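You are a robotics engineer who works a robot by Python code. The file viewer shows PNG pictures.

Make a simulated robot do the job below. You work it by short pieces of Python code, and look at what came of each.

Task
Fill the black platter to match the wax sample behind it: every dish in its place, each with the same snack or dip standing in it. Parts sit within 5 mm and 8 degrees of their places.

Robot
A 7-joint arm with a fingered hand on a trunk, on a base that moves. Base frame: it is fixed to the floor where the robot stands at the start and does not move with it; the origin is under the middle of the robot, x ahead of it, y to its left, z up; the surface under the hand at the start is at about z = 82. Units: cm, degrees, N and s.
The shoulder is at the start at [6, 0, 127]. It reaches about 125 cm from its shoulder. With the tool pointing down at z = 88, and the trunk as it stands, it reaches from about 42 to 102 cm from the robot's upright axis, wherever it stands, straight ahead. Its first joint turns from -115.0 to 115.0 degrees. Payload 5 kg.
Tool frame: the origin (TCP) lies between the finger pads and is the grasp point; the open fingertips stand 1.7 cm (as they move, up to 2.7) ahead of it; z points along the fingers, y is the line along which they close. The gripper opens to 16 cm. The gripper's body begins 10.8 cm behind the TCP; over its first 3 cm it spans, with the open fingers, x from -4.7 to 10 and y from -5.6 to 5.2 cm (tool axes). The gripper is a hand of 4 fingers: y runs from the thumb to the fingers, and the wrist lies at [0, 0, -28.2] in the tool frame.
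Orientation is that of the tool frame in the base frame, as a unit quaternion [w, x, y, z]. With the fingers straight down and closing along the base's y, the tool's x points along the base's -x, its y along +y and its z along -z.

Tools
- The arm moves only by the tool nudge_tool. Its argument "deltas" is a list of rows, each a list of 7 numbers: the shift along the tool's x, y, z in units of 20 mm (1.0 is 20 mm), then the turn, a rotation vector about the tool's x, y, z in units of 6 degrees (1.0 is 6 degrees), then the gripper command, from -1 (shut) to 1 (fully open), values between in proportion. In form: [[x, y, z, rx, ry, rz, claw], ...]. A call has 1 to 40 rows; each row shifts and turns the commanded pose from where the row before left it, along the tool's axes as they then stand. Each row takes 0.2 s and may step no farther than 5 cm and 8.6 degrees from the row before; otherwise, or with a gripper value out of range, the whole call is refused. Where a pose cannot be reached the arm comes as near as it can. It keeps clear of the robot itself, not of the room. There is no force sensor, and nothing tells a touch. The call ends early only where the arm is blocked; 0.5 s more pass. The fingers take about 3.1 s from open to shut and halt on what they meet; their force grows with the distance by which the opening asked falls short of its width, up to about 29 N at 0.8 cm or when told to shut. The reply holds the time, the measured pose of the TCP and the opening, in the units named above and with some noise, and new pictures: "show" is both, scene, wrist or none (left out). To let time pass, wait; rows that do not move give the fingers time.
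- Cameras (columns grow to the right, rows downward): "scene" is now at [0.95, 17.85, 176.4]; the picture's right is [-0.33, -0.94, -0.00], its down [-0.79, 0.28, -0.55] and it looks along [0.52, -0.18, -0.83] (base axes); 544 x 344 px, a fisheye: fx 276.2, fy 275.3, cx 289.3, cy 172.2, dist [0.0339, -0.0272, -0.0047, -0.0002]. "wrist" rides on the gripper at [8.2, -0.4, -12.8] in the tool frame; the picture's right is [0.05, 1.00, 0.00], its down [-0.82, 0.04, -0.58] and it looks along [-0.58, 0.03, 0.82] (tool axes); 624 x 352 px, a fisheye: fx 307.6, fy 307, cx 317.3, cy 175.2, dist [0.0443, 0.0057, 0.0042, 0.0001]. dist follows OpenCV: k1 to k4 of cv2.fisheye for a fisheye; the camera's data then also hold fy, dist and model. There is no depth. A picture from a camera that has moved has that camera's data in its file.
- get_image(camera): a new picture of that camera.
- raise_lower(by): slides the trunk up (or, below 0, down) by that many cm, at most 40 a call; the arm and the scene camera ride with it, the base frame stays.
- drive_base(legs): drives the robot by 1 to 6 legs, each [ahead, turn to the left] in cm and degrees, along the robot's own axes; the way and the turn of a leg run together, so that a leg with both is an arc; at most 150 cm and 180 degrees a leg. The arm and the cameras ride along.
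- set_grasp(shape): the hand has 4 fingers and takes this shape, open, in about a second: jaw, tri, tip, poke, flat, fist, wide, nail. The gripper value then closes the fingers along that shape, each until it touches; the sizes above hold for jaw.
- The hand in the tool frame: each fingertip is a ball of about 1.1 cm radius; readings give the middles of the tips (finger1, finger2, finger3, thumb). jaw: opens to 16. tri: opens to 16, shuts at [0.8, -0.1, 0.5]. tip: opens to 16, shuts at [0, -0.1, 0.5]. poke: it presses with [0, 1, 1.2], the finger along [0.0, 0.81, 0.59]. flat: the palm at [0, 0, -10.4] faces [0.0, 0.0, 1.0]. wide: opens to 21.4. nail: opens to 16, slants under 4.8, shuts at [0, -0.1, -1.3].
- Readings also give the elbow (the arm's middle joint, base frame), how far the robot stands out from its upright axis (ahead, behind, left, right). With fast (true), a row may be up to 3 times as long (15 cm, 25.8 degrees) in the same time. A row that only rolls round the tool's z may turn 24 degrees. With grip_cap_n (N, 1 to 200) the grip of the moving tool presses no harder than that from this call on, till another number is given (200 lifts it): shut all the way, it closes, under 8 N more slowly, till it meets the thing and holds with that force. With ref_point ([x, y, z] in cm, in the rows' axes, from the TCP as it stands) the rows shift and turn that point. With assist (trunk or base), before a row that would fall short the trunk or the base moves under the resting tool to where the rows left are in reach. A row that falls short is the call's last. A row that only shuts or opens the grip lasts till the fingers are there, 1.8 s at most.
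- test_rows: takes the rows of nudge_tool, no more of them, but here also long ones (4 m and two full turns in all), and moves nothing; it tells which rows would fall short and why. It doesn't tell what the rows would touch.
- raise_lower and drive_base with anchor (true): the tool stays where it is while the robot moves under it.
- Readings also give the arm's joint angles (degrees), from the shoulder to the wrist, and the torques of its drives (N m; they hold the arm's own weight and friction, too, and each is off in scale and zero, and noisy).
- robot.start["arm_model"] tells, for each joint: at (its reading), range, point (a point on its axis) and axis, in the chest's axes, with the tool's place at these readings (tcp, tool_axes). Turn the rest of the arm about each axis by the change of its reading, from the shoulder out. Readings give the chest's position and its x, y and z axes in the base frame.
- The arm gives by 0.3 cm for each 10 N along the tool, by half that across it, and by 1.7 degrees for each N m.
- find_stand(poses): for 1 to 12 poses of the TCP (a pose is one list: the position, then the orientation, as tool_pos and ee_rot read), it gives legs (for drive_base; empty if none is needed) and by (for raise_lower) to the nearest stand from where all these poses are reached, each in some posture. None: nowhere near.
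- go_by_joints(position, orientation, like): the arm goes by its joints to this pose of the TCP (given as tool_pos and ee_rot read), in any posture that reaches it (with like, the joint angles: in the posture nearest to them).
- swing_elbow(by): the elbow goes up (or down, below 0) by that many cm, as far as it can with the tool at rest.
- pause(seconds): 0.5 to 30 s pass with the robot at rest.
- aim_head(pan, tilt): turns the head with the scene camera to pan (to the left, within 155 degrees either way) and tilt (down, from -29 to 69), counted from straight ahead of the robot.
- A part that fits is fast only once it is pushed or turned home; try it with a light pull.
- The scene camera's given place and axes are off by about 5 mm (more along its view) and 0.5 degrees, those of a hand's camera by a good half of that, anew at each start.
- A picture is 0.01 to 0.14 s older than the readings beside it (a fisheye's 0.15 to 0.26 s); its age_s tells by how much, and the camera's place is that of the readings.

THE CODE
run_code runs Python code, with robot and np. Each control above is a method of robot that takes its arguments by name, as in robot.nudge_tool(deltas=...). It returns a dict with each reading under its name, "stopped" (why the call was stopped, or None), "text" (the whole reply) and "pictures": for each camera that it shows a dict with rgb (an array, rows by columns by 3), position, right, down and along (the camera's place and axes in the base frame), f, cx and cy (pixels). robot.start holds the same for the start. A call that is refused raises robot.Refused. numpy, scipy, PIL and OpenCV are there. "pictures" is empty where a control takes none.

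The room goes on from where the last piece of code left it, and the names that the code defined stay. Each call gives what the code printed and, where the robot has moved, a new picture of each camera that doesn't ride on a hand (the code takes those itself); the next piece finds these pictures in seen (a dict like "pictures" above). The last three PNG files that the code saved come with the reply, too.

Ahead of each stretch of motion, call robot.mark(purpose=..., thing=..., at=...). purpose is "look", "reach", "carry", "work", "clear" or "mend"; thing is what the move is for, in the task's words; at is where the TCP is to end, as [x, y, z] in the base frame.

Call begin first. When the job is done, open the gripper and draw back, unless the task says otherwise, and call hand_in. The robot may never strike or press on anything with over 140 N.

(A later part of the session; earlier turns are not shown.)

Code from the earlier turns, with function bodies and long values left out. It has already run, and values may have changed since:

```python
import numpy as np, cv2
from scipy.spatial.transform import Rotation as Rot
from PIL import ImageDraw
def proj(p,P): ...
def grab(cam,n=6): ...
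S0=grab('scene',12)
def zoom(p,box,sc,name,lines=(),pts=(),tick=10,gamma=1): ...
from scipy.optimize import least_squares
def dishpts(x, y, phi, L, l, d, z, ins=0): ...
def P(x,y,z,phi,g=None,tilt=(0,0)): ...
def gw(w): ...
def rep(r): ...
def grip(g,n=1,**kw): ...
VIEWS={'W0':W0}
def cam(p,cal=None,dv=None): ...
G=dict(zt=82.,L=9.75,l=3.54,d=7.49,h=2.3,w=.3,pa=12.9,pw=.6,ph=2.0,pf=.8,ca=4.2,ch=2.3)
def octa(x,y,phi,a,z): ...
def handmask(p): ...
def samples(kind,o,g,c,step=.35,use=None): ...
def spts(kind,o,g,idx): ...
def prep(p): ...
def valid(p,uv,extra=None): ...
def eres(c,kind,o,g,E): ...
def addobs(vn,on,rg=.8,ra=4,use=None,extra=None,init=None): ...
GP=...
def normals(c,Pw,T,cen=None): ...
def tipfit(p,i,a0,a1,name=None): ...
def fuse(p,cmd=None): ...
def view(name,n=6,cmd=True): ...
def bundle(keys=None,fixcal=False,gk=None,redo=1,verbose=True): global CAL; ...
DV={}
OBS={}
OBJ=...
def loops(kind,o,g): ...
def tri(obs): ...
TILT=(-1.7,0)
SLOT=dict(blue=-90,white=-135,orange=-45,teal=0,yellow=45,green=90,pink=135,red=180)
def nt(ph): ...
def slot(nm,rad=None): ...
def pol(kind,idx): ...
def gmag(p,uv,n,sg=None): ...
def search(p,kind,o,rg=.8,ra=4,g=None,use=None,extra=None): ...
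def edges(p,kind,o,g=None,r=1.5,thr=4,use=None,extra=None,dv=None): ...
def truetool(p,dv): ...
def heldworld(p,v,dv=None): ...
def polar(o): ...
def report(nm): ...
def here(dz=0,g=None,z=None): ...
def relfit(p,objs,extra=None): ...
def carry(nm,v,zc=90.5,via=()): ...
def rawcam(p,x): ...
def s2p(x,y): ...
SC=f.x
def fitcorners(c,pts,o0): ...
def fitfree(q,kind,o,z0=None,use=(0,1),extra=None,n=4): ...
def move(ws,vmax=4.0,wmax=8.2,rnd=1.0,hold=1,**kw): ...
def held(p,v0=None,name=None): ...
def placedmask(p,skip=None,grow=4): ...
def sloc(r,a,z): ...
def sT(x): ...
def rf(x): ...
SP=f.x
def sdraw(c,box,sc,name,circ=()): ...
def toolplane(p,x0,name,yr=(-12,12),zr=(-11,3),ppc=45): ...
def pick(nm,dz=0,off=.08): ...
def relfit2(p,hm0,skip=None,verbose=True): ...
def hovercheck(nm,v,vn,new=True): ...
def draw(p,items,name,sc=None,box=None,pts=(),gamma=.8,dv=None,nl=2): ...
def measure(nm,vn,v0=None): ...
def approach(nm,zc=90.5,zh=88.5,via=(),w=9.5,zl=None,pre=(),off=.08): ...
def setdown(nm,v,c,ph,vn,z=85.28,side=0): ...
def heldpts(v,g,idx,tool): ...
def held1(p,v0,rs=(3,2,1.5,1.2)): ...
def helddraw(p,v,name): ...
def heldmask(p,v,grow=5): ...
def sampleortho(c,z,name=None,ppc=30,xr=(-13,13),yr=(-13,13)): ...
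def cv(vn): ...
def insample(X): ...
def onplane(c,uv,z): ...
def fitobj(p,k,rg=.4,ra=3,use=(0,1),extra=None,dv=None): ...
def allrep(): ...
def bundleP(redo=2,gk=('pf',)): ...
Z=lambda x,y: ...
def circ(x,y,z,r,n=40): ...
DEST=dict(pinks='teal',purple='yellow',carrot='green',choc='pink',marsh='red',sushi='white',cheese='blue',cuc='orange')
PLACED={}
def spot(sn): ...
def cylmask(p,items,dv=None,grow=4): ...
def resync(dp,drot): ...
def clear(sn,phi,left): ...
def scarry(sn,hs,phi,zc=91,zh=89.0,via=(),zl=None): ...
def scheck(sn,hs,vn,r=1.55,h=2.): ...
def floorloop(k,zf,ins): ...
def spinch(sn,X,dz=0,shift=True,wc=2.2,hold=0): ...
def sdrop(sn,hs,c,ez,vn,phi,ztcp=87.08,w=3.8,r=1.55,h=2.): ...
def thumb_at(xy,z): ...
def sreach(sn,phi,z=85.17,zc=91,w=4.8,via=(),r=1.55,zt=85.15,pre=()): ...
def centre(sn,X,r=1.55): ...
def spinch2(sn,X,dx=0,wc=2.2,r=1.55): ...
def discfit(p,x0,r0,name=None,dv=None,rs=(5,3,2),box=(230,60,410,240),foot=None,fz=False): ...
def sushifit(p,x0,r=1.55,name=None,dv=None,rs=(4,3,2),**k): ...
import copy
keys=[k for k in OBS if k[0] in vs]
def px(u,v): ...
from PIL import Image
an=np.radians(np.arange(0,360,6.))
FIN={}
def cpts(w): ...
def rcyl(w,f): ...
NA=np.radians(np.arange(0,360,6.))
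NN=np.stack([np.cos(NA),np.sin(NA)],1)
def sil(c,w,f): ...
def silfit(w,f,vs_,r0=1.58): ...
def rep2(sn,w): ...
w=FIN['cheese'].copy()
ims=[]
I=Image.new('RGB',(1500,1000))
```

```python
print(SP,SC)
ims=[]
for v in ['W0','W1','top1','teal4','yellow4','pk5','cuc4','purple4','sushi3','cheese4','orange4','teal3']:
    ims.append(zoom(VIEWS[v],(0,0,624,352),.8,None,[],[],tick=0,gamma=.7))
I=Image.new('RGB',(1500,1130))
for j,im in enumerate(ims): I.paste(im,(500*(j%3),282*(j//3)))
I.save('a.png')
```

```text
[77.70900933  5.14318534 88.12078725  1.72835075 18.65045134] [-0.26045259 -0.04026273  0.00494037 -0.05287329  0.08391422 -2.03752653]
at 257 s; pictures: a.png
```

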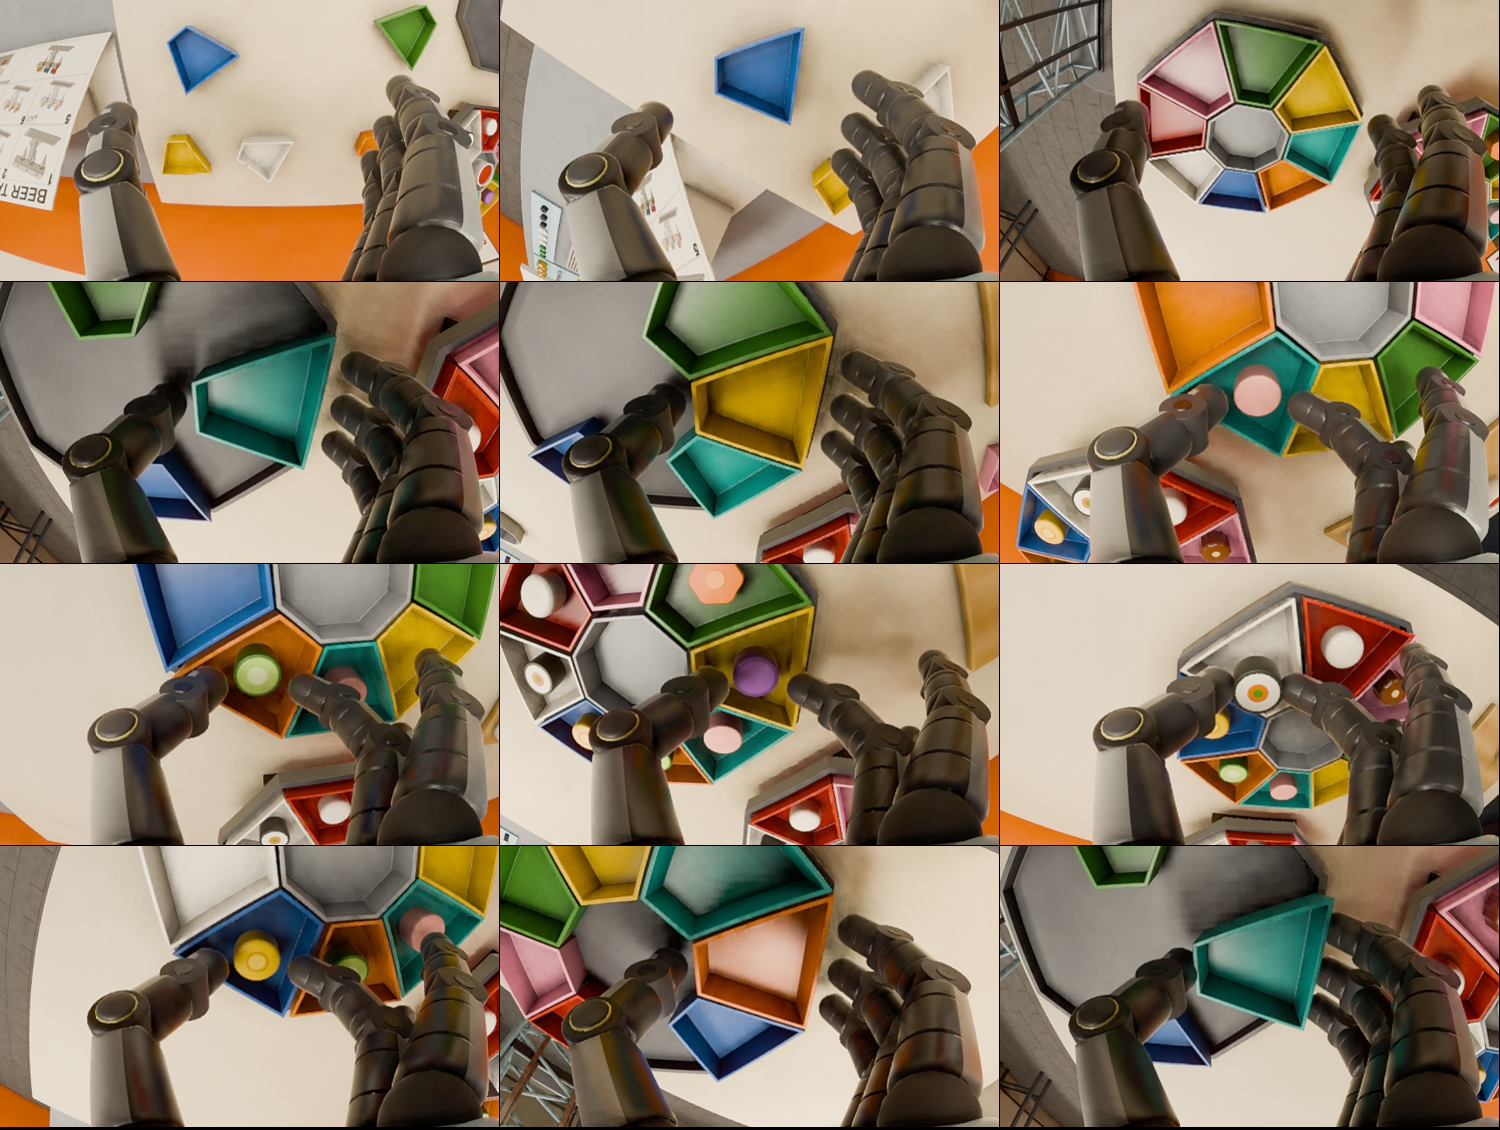

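```python
Rs,ts=sT(SP); cand=[]
for v,p in VIEWS.items():
    if v.endswith('a'): continue
    c=cv(v); prep(p); vis=[]
    for k,a in SLOT.items():
        Xw=Rs@sloc(8.93,a,3.15)+ts; d=Xw-c['position']
        if d@c['along']<=0: continue
        uv=proj(c,Xw[None])[0]
        if 12<uv[0]<612 and 12<uv[1]<340 and p['mask'][int(uv[1]),int(uv[0])]==0 and np.linalg.norm(d)<42: vis.append((k,int(np.linalg.norm(d))))
    if vis: print(v,vis)
```

```text
yellow3 [('red', 27)]
pink3 [('red', 34)]
pink4 [('red', 34)]
pink5 [('red', 34)]
pk4 [('blue', 28), ('pink', 26)]
pk5 [('blue', 27)]
choc3 [('red', 35)]
choc4 [('red', 34)]
cuc3 [('white', 27)]
purple3 [('red', 27)]
purple4 [('red', 26)]
at 257 s; pictures: none, as the robot has not moved
```

```python
def sortho(v,z=3.2,ppc=22):
    c=cv(v); im=sampleortho(c,z,ppc=ppc,xr=(-13,5),yr=(-13,13)); im=(255*(im/255.)**.7).astype(np.uint8); I=Image.fromarray(im); d=ImageDraw.Draw(I,'RGBA')
    f=lambda q:((13-q[1])*ppc,(5-q[0])*ppc)
    for k,a in SLOT.items():
        Q=dishpts(*(8.33*nt(a)[0]),a,G['L'],G['l'],G['d'],z); d.line([f(q) for q in list(Q)+[Q[0]]],fill=(255,0,255,200))
        d.line([f(q) for q in circ(*(8.93*nt(a)[0]),z,1.58)],fill=(0,255,255,220))
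    d.text((3,3),v,fill=(0,0,255,255)); return I
I=Image.new('RGB',(572*3,396*3))
for j,v in enumerate(['pk4','pk5','cuc3','cuc4','purple3','purple4','carrot3','dip3','dip4']): I.paste(sortho(v),(572*(j%3),396*(j//3)))
I.save('a.png')
```

```text
at 257 s; pictures: a.png
```

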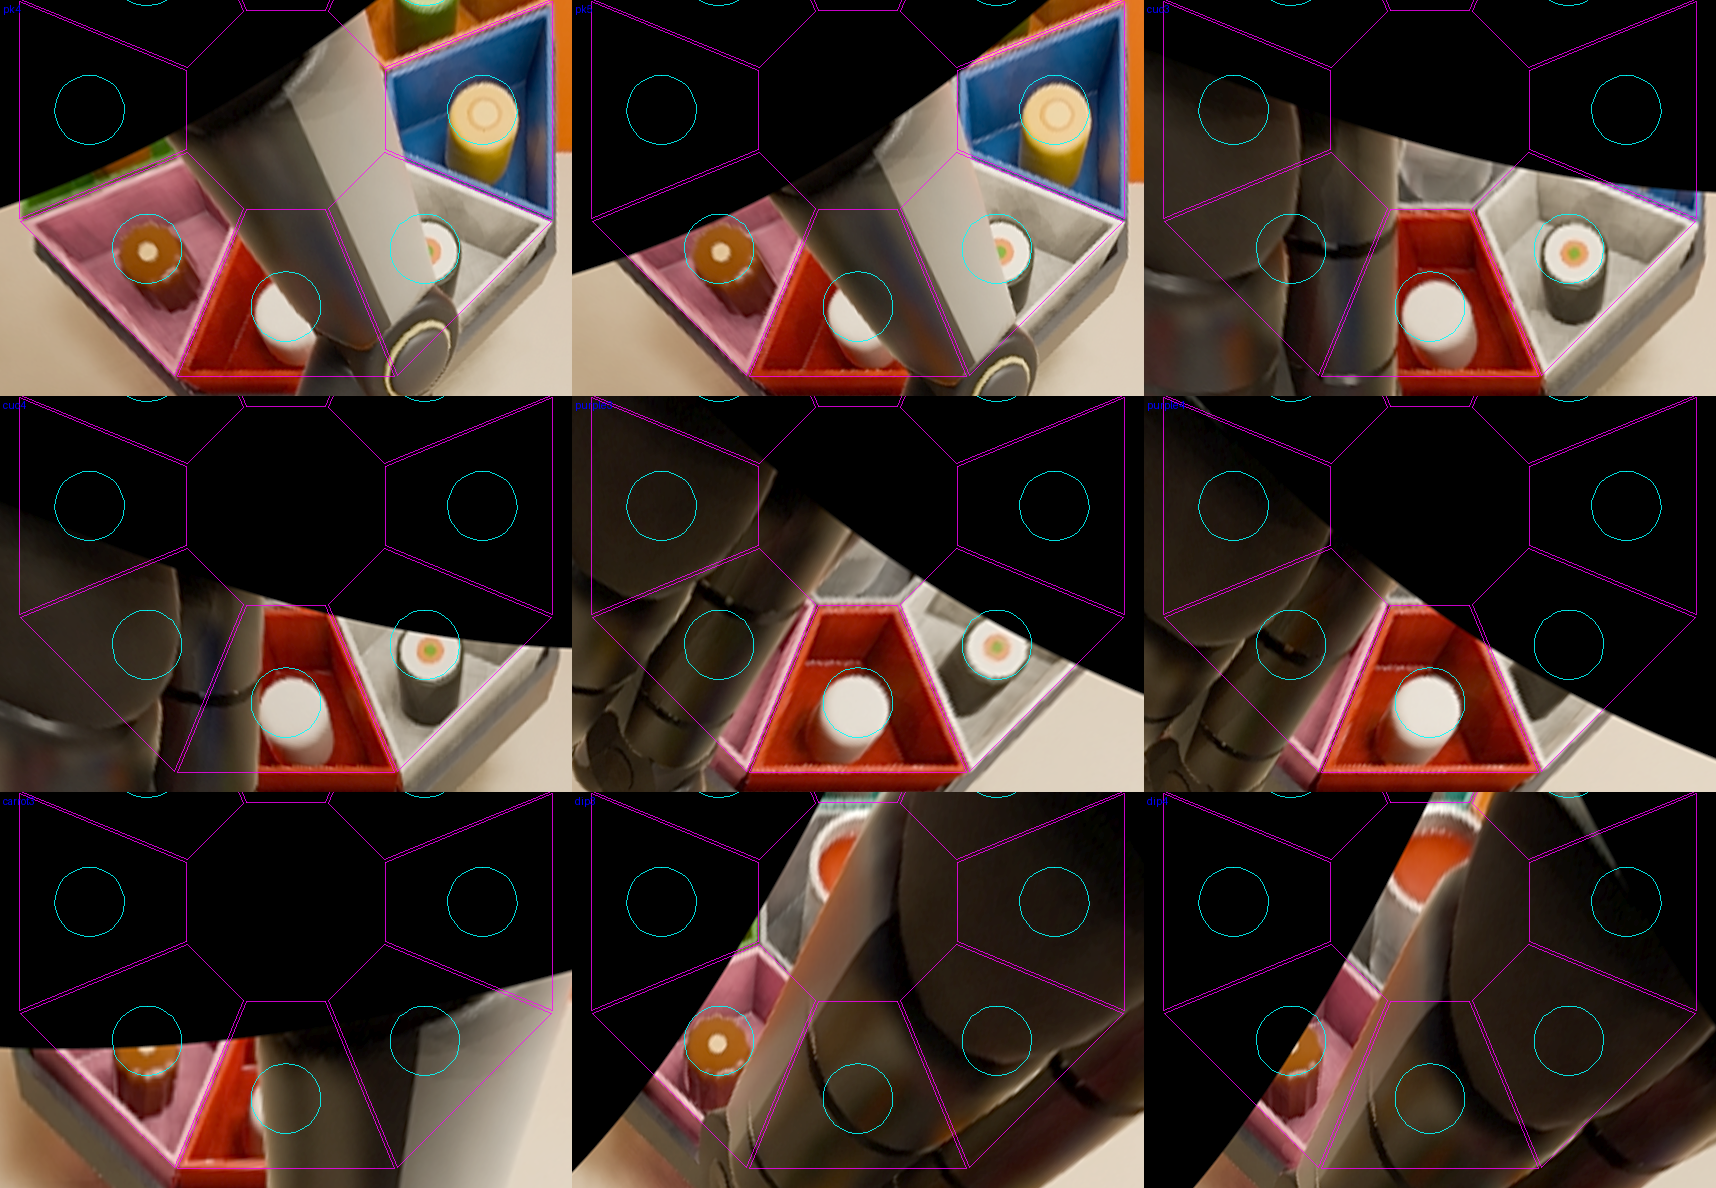

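```python
Rs,ts=sT(SP); off=np.array([0,0,G['zt']+G['pf']+G['h']-3.25])
def tosample(v):
    p=VIEWS[v]; prep(p); c=cv(v); q={k:c[k] for k in('f','fy','cx','cy','dist','rgb')}
    q['position']=Rs.T@(c['position']-ts)+off
    for k in('right','down','along'): q[k]=Rs.T@c[k]
    return q
def movecam(q,x):
    Rr=Rot.from_rotvec(np.radians(x[:3])).as_matrix(); c0=np.array([-6,0,G['zt']+3.3]); r=dict(q)
    r['position']=Rr@(q['position']-c0)+c0+x[3:]
    for k in('right','down','along'): r[k]=Rr@q[k]
    return r
SV={'purple3':['red','white','pink'],'purple4':['red','pink'],'cuc3':['red','white'],'cuc4':['red','white'],'pk4':['blue','pink','white','red'],'pk5':['blue','pink','white','red']}
def sedges(v,c,o,r):
    p=VIEWS[v]; idx=samples('dishP',o,G,c,.3,(0,1)); Pw,T=spts('dishP',o,G,idx); uv,n=normals(c,Pw,T,o)
    s=np.arange(-r,r+.01,.1); m=gmag(p,uv[None]+s[:,None,None]*n[None],n,pol('dishP',idx)); j=m.argmax(0)
    mk=cv2.erode(p['mask'].astype(np.uint8),np.ones((13,13),np.uint8)); ins=(uv[:,0]>3)&(uv[:,0]<620)&(uv[:,1]>3)&(uv[:,1]<348)
    ok=ins&(mk[np.clip(uv[:,1].astype(int),0,351),np.clip(uv[:,0].astype(int),0,623)]==0)&(j>0)&(j<len(s)-1)&(m.max(0)>4)
    return dict(idx=idx[ok],uv=(uv+s[j][:,None]*n)[ok],n=n[ok],wt=np.minimum(1,m.max(0)/15)[ok])
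Qs={v:tosample(v) for v in SV}
for RS0 in (8.2,8.3,8.4):
    x=np.r_[RS0,np.zeros(6+6*len(SV))]
    def unp(x): return x[0],{v:movecam(Qs[v],x[1:7]+x[7+6*i:13+6*i]) for i,v in enumerate(SV)}
    ob=lambda k,RS:np.r_[RS*nt(SLOT[k])[0],SLOT[k]]
    for r in (2.,1.5,1.2,1.2):
        RS,cs=unp(x); E={(v,k):sedges(v,cs[v],ob(k,RS),r) for v in SV for k in SV[v]}; E={k:e for k,e in E.items() if len(e['idx'])>3}
        def rf(x):
            RS,cs=unp(x); q=np.concatenate([eres(cs[v],'dishP',ob(k,RS),G,e) for (v,k),e in E.items()])/.35
            return np.r_[np.sign(q)*np.sqrt(2*np.log1p(q*q/2))*.4,x[1:7]/[2,2,2,.5,.5,.5],x[7:]/np.tile([.15,.15,.15,.1,.1,.1],len(SV))]
        f=least_squares(rf,x,max_nfev=15); x=f.x
    print(RS0,'->',x[0].round(3),'sd',np.sqrt(np.linalg.inv(f.jac.T@f.jac)[0,0]).round(3),x[1:7].round(2),{k:len(e['idx']) for k,e in E.items()})
RS,cs=unp(x); zt_=G['zt']+G['pf']+G['h']-.12
for v,sn,k,r0 in [('pk4','cheese','blue',1.55),('pk5','cheese','blue',1.55),('cuc3','sushi','white',1.36),('pk4','choc','pink',.38),('pk5','choc','pink',.38),('purple3','sushi','white',.75)]:
    p=VIEWS[v]; c=cs[v]; w=np.r_[(RS+.6)*nt(SLOT[k])[0],zt_,r0]
    for rr in(2.5,2,1.5):
        uv,nn=normals(c,cpts(w),np.stack([-np.sin(an),np.cos(an),0*an],1),w[:3]); s=np.arange(-rr,rr+.01,.1); m=gmag(p,uv[None]+s[:,None,None]*nn[None],nn); j=m.argmax(0); ok=(j>0)&(j<len(s)-1); e=uv+s[j][:,None]*nn
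        u=least_squares(lambda u:((proj(c,cpts(np.r_[u[:2],zt_,u[2]]))-e)*nn).sum(1)[ok],w[[0,1,3]],loss='cauchy',f_scale=.5).x; w=np.r_[u[:2],zt_,u[2]]
    n,t=nt(SLOT[k]); print(v,sn,'radius %.2f side %.2f r %.2f'%(w[:2]@n,w[:2]@t,w[3]))
```

```text
8.2 -> 8.241 sd 0.012 [ 0.78  0.71 -0.06  0.02  0.    0.07] {('purple3', 'red'): 135, ('purple3', 'white'): 96, ('purple3', 'pink'): 19, ('purple4', 'red'): 101, ('purple4', 'pink'): 18, ('cuc3', 'red'): 92, ('cuc3', 'white'): 91, ('cuc4', 'red'): 85, ('cuc4', 'white'): 63, ('pk4', 'blue'): 149, ('pk4', 'pink'): 151, ('pk4', 'white'): 74, ('pk4', 'red'): 65, ('pk5', 'blue'): 131, ('pk5', 'pink'): 90, ('pk5', 'white'): 81, ('pk5', 'red'): 75}
8.3 -> 8.281 sd 0.011 [ 0.14 -0.91  0.08  0.11  0.09 -0.02] {('purple3', 'red'): 140, ('purple3', 'white'): 98, ('purple3', 'pink'): 17, ('purple4', 'red'): 110, ('purple4', 'pink'): 18, ('cuc3', 'red'): 96, ('cuc3', 'white'): 148, ('cuc4', 'red'): 57, ('cuc4', 'white'): 76, ('pk4', 'blue'): 143, ('pk4', 'pink'): 153, ('pk4', 'white'): 92, ('pk4', 'red'): 77, ('pk5', 'blue'): 150, ('pk5', 'pink'): 63, ('pk5', 'white'): 101, ('pk5', 'red'): 74}
8.4 -> 8.302 sd 0.011 [ 0.07 -0.89  0.04  0.1   0.11  0.02] {('purple3', 'red'): 141, ('purple3', 'white'): 98, ('purple3', 'pink'): 17, ('purple4', 'red'): 110, ('purple4', 'pink'): 18, ('cuc3', 'red'): 83, ('cuc3', 'white'): 148, ('cuc4', 'red'): 63, ('cuc4', 'white'): 101, ('pk4', 'blue'): 136, ('pk4', 'pink'): 153, ('pk4', 'white'): 93, ('pk4', 'red'): 65, ('pk5', 'blue'): 147, ('pk5', 'pink'): 63, ('pk5', 'white'): 100, ('pk5', 'red'): 65}
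pk4 cheese radius 8.96 side -0.09 r 1.59
pk5 cheese radius 8.96 side -0.11 r 1.60
cuc3 sushi radius 8.96 side 0.03 r 1.37
pk4 choc radius 8.96 side -0.07 r 0.43
pk5 choc radius 8.98 side -0.08 r 0.42
purple3 sushi radius 8.96 side 0.05 r 0.60
at 257 s; pictures: none, as the robot has not moved
```

```python
OBJ1=copy.deepcopy(OBJ); G1=dict(G); DV1=copy.deepcopy(DV)
print(GP)
bundle(keys,fixcal=True,gk=['pf','pa','ph','pw','pt'],redo=1,verbose=False); print({k:round(G[k],2) for k in ['pf','pa','ph','pw','pt']}); allrep()
for k in keys:
    if k[1]=='plat': print(k,np.unique(OBS[k]['idx'][:,:2],axis=0,return_counts=True))
```

```text
{'zt': (82, 0.7), 'L': (9.75, 0.5), 'l': (3.54, 0.5), 'd': (7.49, 0.5), 'h': (2.4, 0.4), 'w': (0.3, 0.1), 'pa': (12.7, 0.5), 'pw': (0.6, 0.2), 'ph': (2, 0.5), 'pf': (0.82, 0.04), 'ca': (4.41, 0.05), 'ch': (2.4, 0.15), 'tp': (0.3, 0.2), 'pt': (0, 0.2), 'pi': (0, 0.2)}
{'pf': np.float64(0.87), 'pa': np.float64(12.76), 'ph': np.float64(2.13), 'pw': np.float64(0.6), 'pt': np.float64(0.05)}
blue radius 8.49 side 0.16 turn 0.0
white radius 8.40 side 0.15 turn -0.5
orange radius 8.55 side 0.30 turn -0.1
teal radius 8.50 side 0.11 turn -0.1
yellow radius 8.46 side -0.14 turn -0.1
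green radius 8.35 side -0.12 turn -0.8
pink radius 8.53 side -0.12 turn -0.1
red radius 8.31 side -0.17 turn -1.2
ctr [ 0.13 -0.12 -0.63] plat [47.24  4.21  3.13] mean of wedges [47.37  4.25]
('carrot4', 'plat') (array([[0., 1.],
       [0., 2.]]), array([14,  5]))
('sushi3', 'plat') (array([[0., 4.],
       [2., 4.]]), array([19, 30]))
('sushi4', 'plat') (array([[0., 4.],
       [2., 4.]]), array([11, 30]))
('purple3', 'plat') (array([[0., 0.],
       [0., 1.]]), array([19,  4]))
('purple4', 'plat') (array([[0., 0.],
       [0., 1.]]), array([15,  1]))
('fin1', 'plat') (array([[0., 0.],
       [0., 2.]]), array([27,  4]))
at 257 s; pictures: none, as the robot has not moved
```

```python
Rs,ts=sT(SP)
def patch(c,ctr,Rm,ppc=60,h=2.6):
    xs=h-(np.arange(int(2*h*ppc))+.5)/ppc; Xg,Yg=np.meshgrid(xs,xs,indexing='ij'); uv=proj(c,np.stack([Xg,Yg,0*Xg],-1)@Rm.T+ctr).astype(np.float32)
    im=cv2.remap(c['rgb'],uv[...,0],uv[...,1],cv2.INTER_CUBIC); return Image.fromarray((255*(im/255.)**.8).astype(np.uint8))
Rp=Rot.from_euler('z',3.05,degrees=True).as_matrix(); ims=[]
for v in['fin1','carrot4']: ims.append((v+' mine',patch(cv(v),FIN['carrot'][:3],Rp)))
Xc=Rs@sloc(8.96,90,3.13)+ts
for v,p in VIEWS.items():
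    c=cv(v); d=Xc-c['position']
    if d@c['along']<=0 or v.endswith('a'): continue
    uv=proj(c,Xc[None])[0]
    if 5<uv[0]<622 and 5<uv[1]<350 and np.linalg.norm(d)<60:
        px_=p['rgb'][int(uv[1]),int(uv[0])].astype(int)
        if px_[0]>150 and px_[0]-px_[2]>50: ims.append((v,patch(c,Xc,Rs))); print(v,uv.round(),np.linalg.norm(d).round())
ims=ims[:11]
ims.append(('fin1 choc',patch(cv('fin1'),FIN['choc'][:3],Rp))); ims.append(('carrot4 choc',patch(cv('carrot4'),FIN['choc'][:3],Rp)))
for v in ('pk4','dip3'): ims.append((v+' sample choc',patch(cv(v),Rs@sloc(8.96,135,3.13)+ts,Rs)))
I=Image.new('RGB',(312*5,312*3))
for j,(nm,im) in enumerate(ims): ImageDraw.Draw(im).text((3,3),nm,fill=(0,0,255)); I.paste(im,(312*(j%5),312*(j//5)))
I.save('a.png')
```

```text
fin1 [615. 173.] 37.0
at 257 s; pictures: a.png
```

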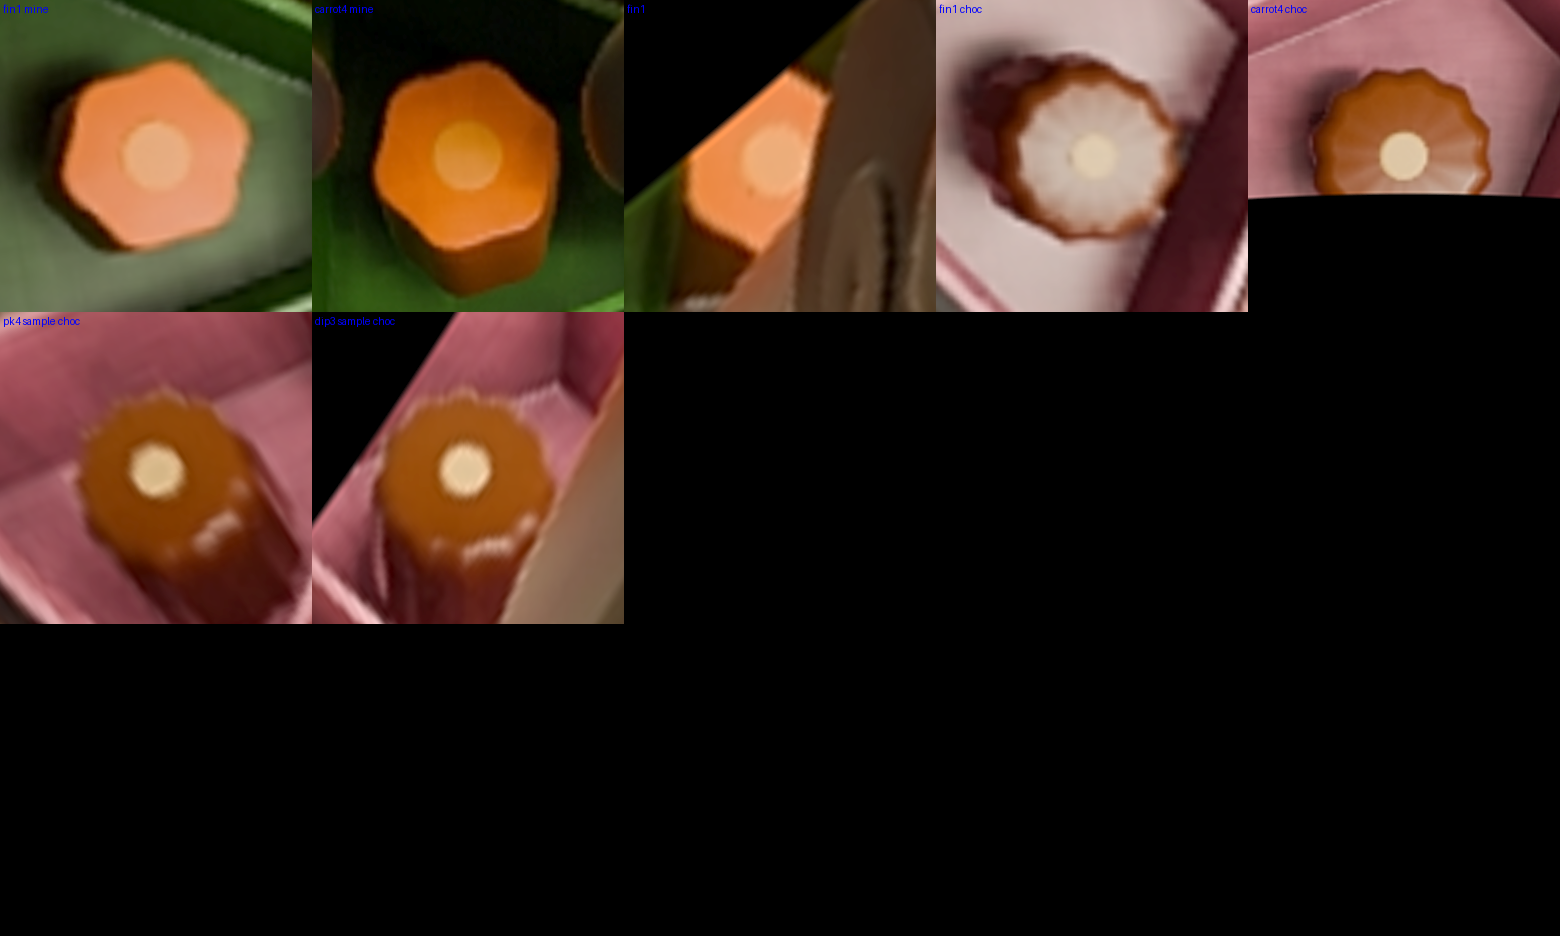

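```python
for v in['pk3','pk4','choc2','choc3','cuc2','cuc3','cheese2','cheese3','marsh2','marsh3','carrot2','carrot3','carrot4a','sushi2','sushi3','purple2','purple3']:
    T_=VIEWS[v]['tips']; print(v,round(T_[1,1]-T_[3,1]-2.2,2),VIEWS[v]['cmd']['phi'])
def lobes(c,ctr,Rm,amask=None):
    a=np.radians(np.arange(0,360,3.)); r=np.arange(1.0,2.0,.01); Pn=np.stack([r[None]*np.cos(a)[:,None],r[None]*np.sin(a)[:,None],0*r[None]*a[:,None]],-1)
    uv=proj(c,Pn@Rm.T+ctr).astype(np.float32); im=cv2.remap(c['rgb'].astype(np.float32),uv[...,0],uv[...,1],cv2.INTER_CUBIC)[...,0]
    g=-np.gradient(cv2.GaussianBlur(im,(9,1),2),axis=1); rr=r[g.argmax(1)]; ok=np.ones(len(a),bool) if amask is None else amask(np.degrees(a))
    return np.degrees(a),rr,ok
a,rr,ok=lobes(cv('fin1'),FIN['carrot'][:3],Rp); ar=np.radians(a)
A=np.stack([1+0*ar,np.cos(ar),np.sin(ar),np.cos(6*ar),np.sin(6*ar)],1); k=np.linalg.lstsq(A,rr,rcond=None)[0]; print('mine r',k[0],'amp',np.hypot(*k[3:]),'lobe at',np.degrees(np.arctan2(k[4],k[3]))/6)
a,rr,ok=lobes(cv('fin1'),Xc+Rs@np.array([-.08,.1,0]),Rs); print([(int(u),round(w,2)) for u,w in zip(a,rr) if 80<u<185])
zoom(VIEWS['fin1'],(574,145,624,205),14,'a.png',[],[],tick=10)
```

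```text
pk3 2.71 127.0
pk4 2.71 127.0
choc2 2.8 168.0
choc3 2.8 137.5
cuc2 2.88 95.0
cuc3 2.88 82.0
cheese2 2.77 82.0
cheese3 2.77 37.0
marsh2 2.78 50.0
marsh3 2.78 57.0
carrot2 2.81 58.0
carrot3 2.81 93.0
carrot4a 2.81 93.0
sushi2 2.91 93.0
sushi3 2.86 102.0
purple2 2.69 60.0
purple3 2.69 47.0
mine r 1.4994166666666677 amp 0.07760325704515288 lobe at -13.067485654481807
[(81, np.float64(1.31)), (84, np.float64(1.38)), (87, np.float64(1.41)), (90, np.float64(1.44)), (93, np.float64(1.4)), (96, np.float64(1.4)), (99, np.float64(1.46)), (102, np.float64(1.46)), (105, np.float64(1.46)), (108, np.float64(1.53)), (111, np.float64(1.55)), (114, np.float64(1.56)), (117, np.float64(1.55)), (119, np.float64(1.57)), (123, np.float64(1.58)), (126, np.float64(1.59)), (129, np.float64(1.59)), (132, np.float64(1.53)), (135, np.float64(1.54)), (138, np.float64(1.49)), (141, np.float64(1.5)), (144, np.float64(1.45)), (147, np.float64(1.48)), (150, np.float64(1.44)), (153, np.float64(1.46)), (156, np.float64(1.42)), (159, np.float64(1.46)), (162, np.float64(1.5)), (165, np.float64(1.49)), (168, np.float64(1.53)), (171, np.float64(1.51)), (174, np.float64(1.51)), (177, np.float64(1.42)), (180, np.float64(1.27)), (183, np.float64(1.17))]
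at 257 s; pictures: a.png
```

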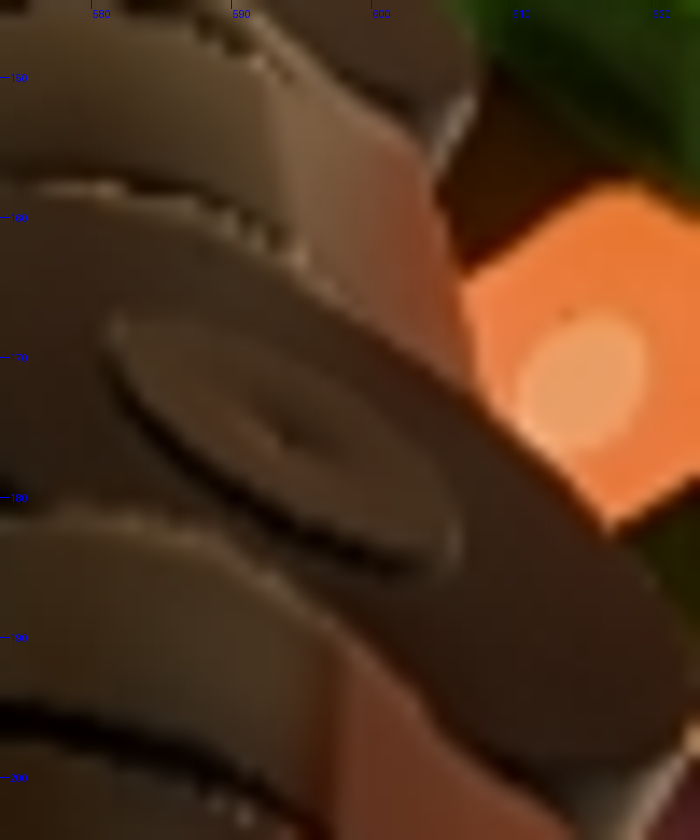

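```python
robot.mark(purpose='clear',thing='black platter',at=[43,30,106])
move([P(43,30,106,20,1.0,TILT)],vmax=3.6,hold=2)
s=grab('scene',6)
zoom(s,(215,110,335,255),8,'a.png',[],[],tick=0,gamma=.85)
```

```text
t 259.6 stop None pos [42.85, 29.83, 106.23] err [-0.15 -0.17  0.23] rot err [-0.18 -0.22 -0.05] w 16.04 
  tips [[2.95, 12.52, -1.47], [-0.02, 8.97, 0.69], [-2.96, 11.94, -1.01], [-0.02, -9.34, 0.37]] 
  q [-46.1, 34.0, -7.5, 132.2, 15.1, 12.8, 5.2]
at 260 s; pictures: scene, a.png
```

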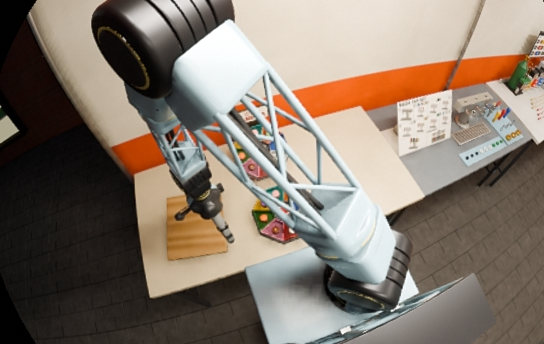

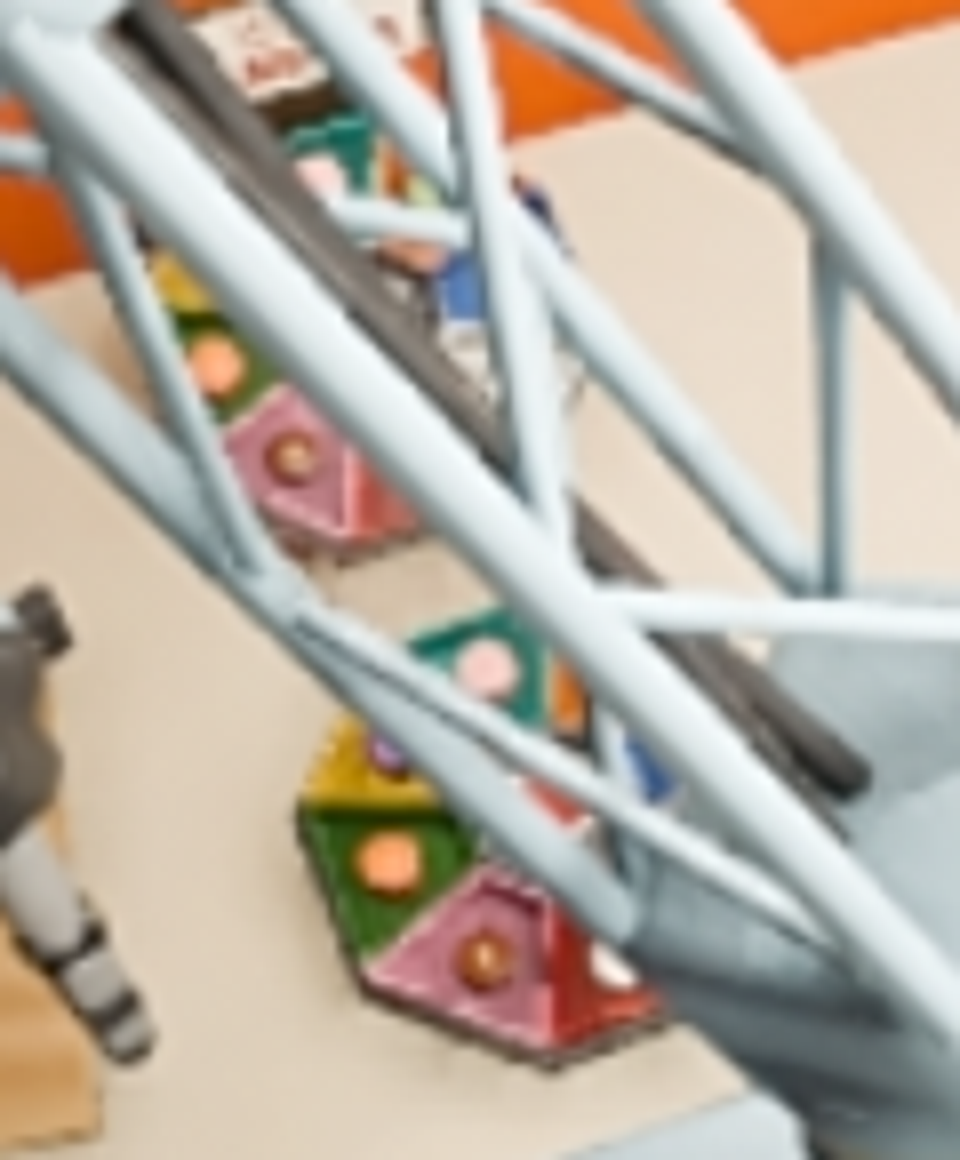

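```python
p=view('fin2',8,cmd=False)
zoom(p,(160,110,560,352),3.6,'a.png',[],[],tick=0,gamma=.75)
zoom(S0,(215,110,335,255),7,'b.png',[],[],tick=0,gamma=.85)
```

```text
at 260 s; pictures: a.png, b.png
```

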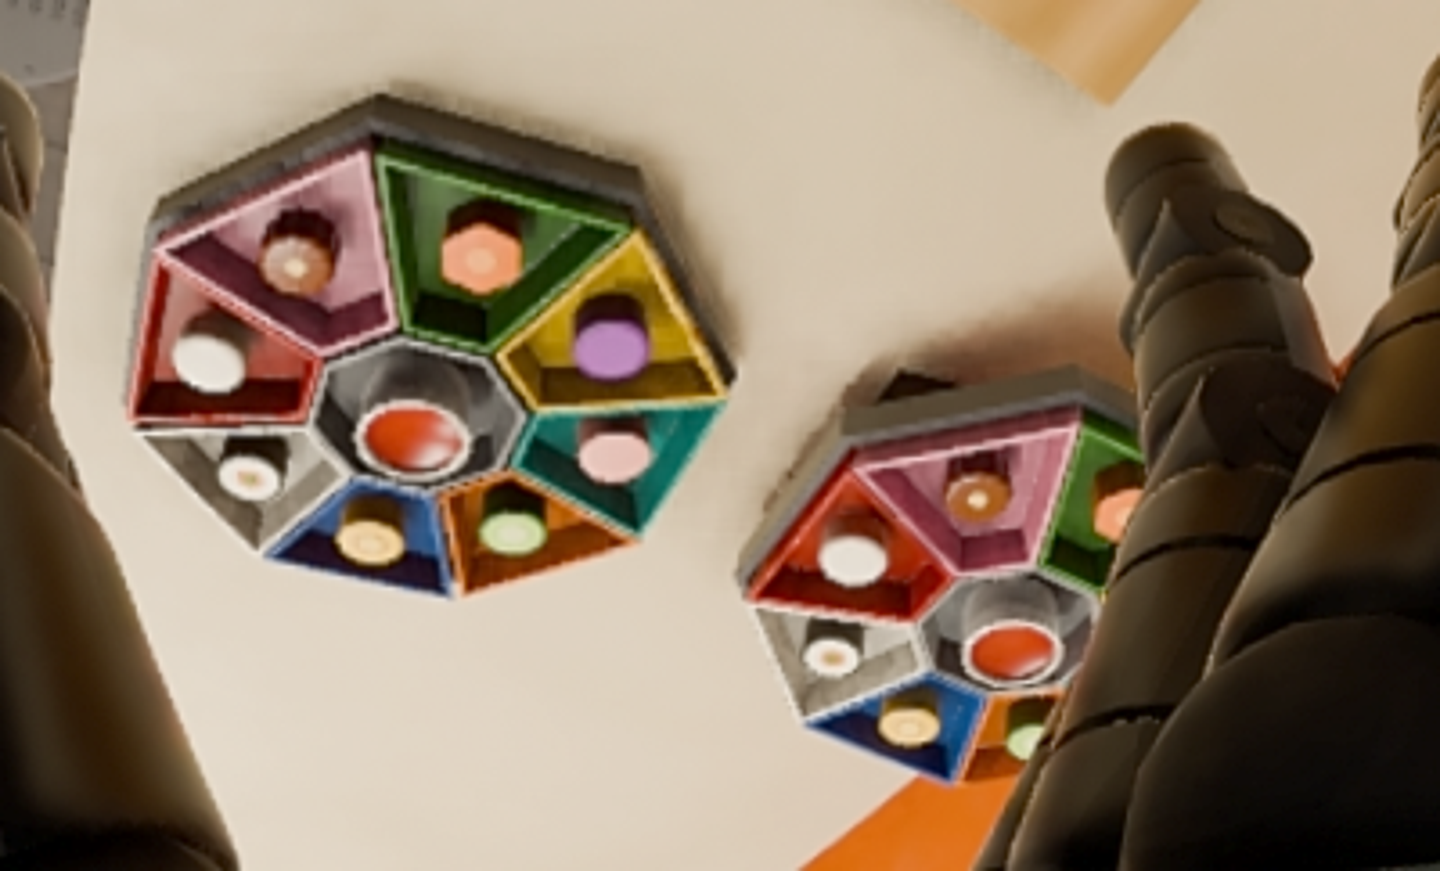

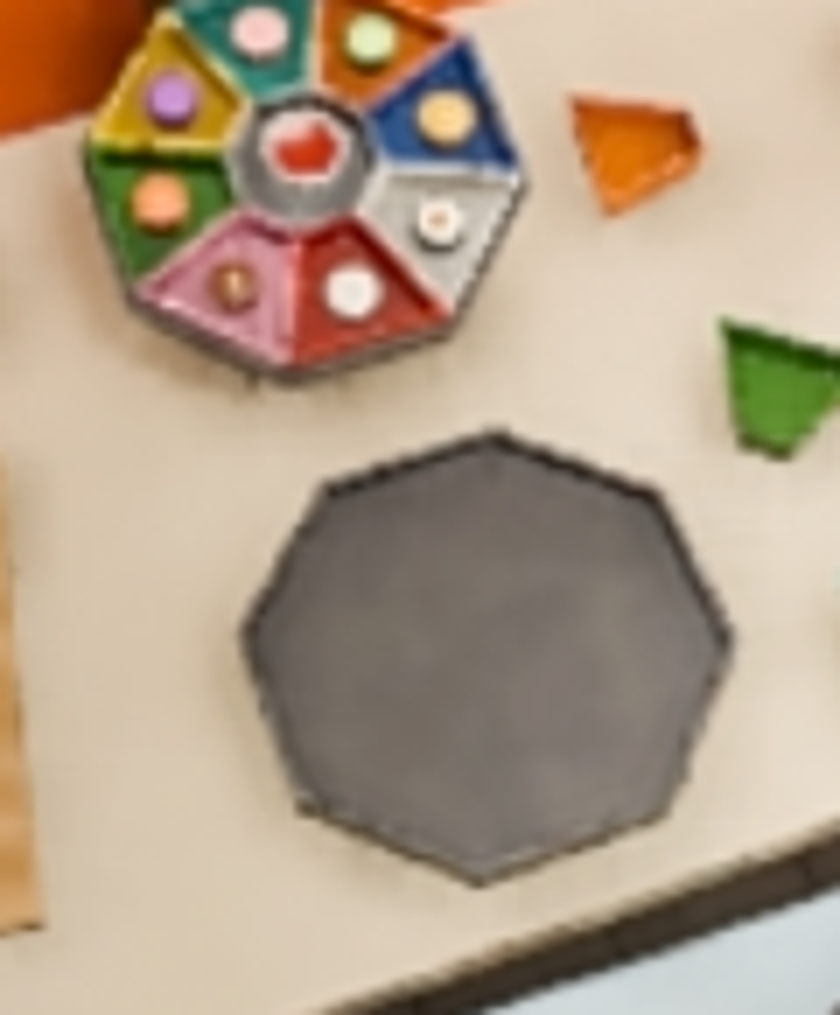

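Request:
hand_in()

```text
Handed in.
```

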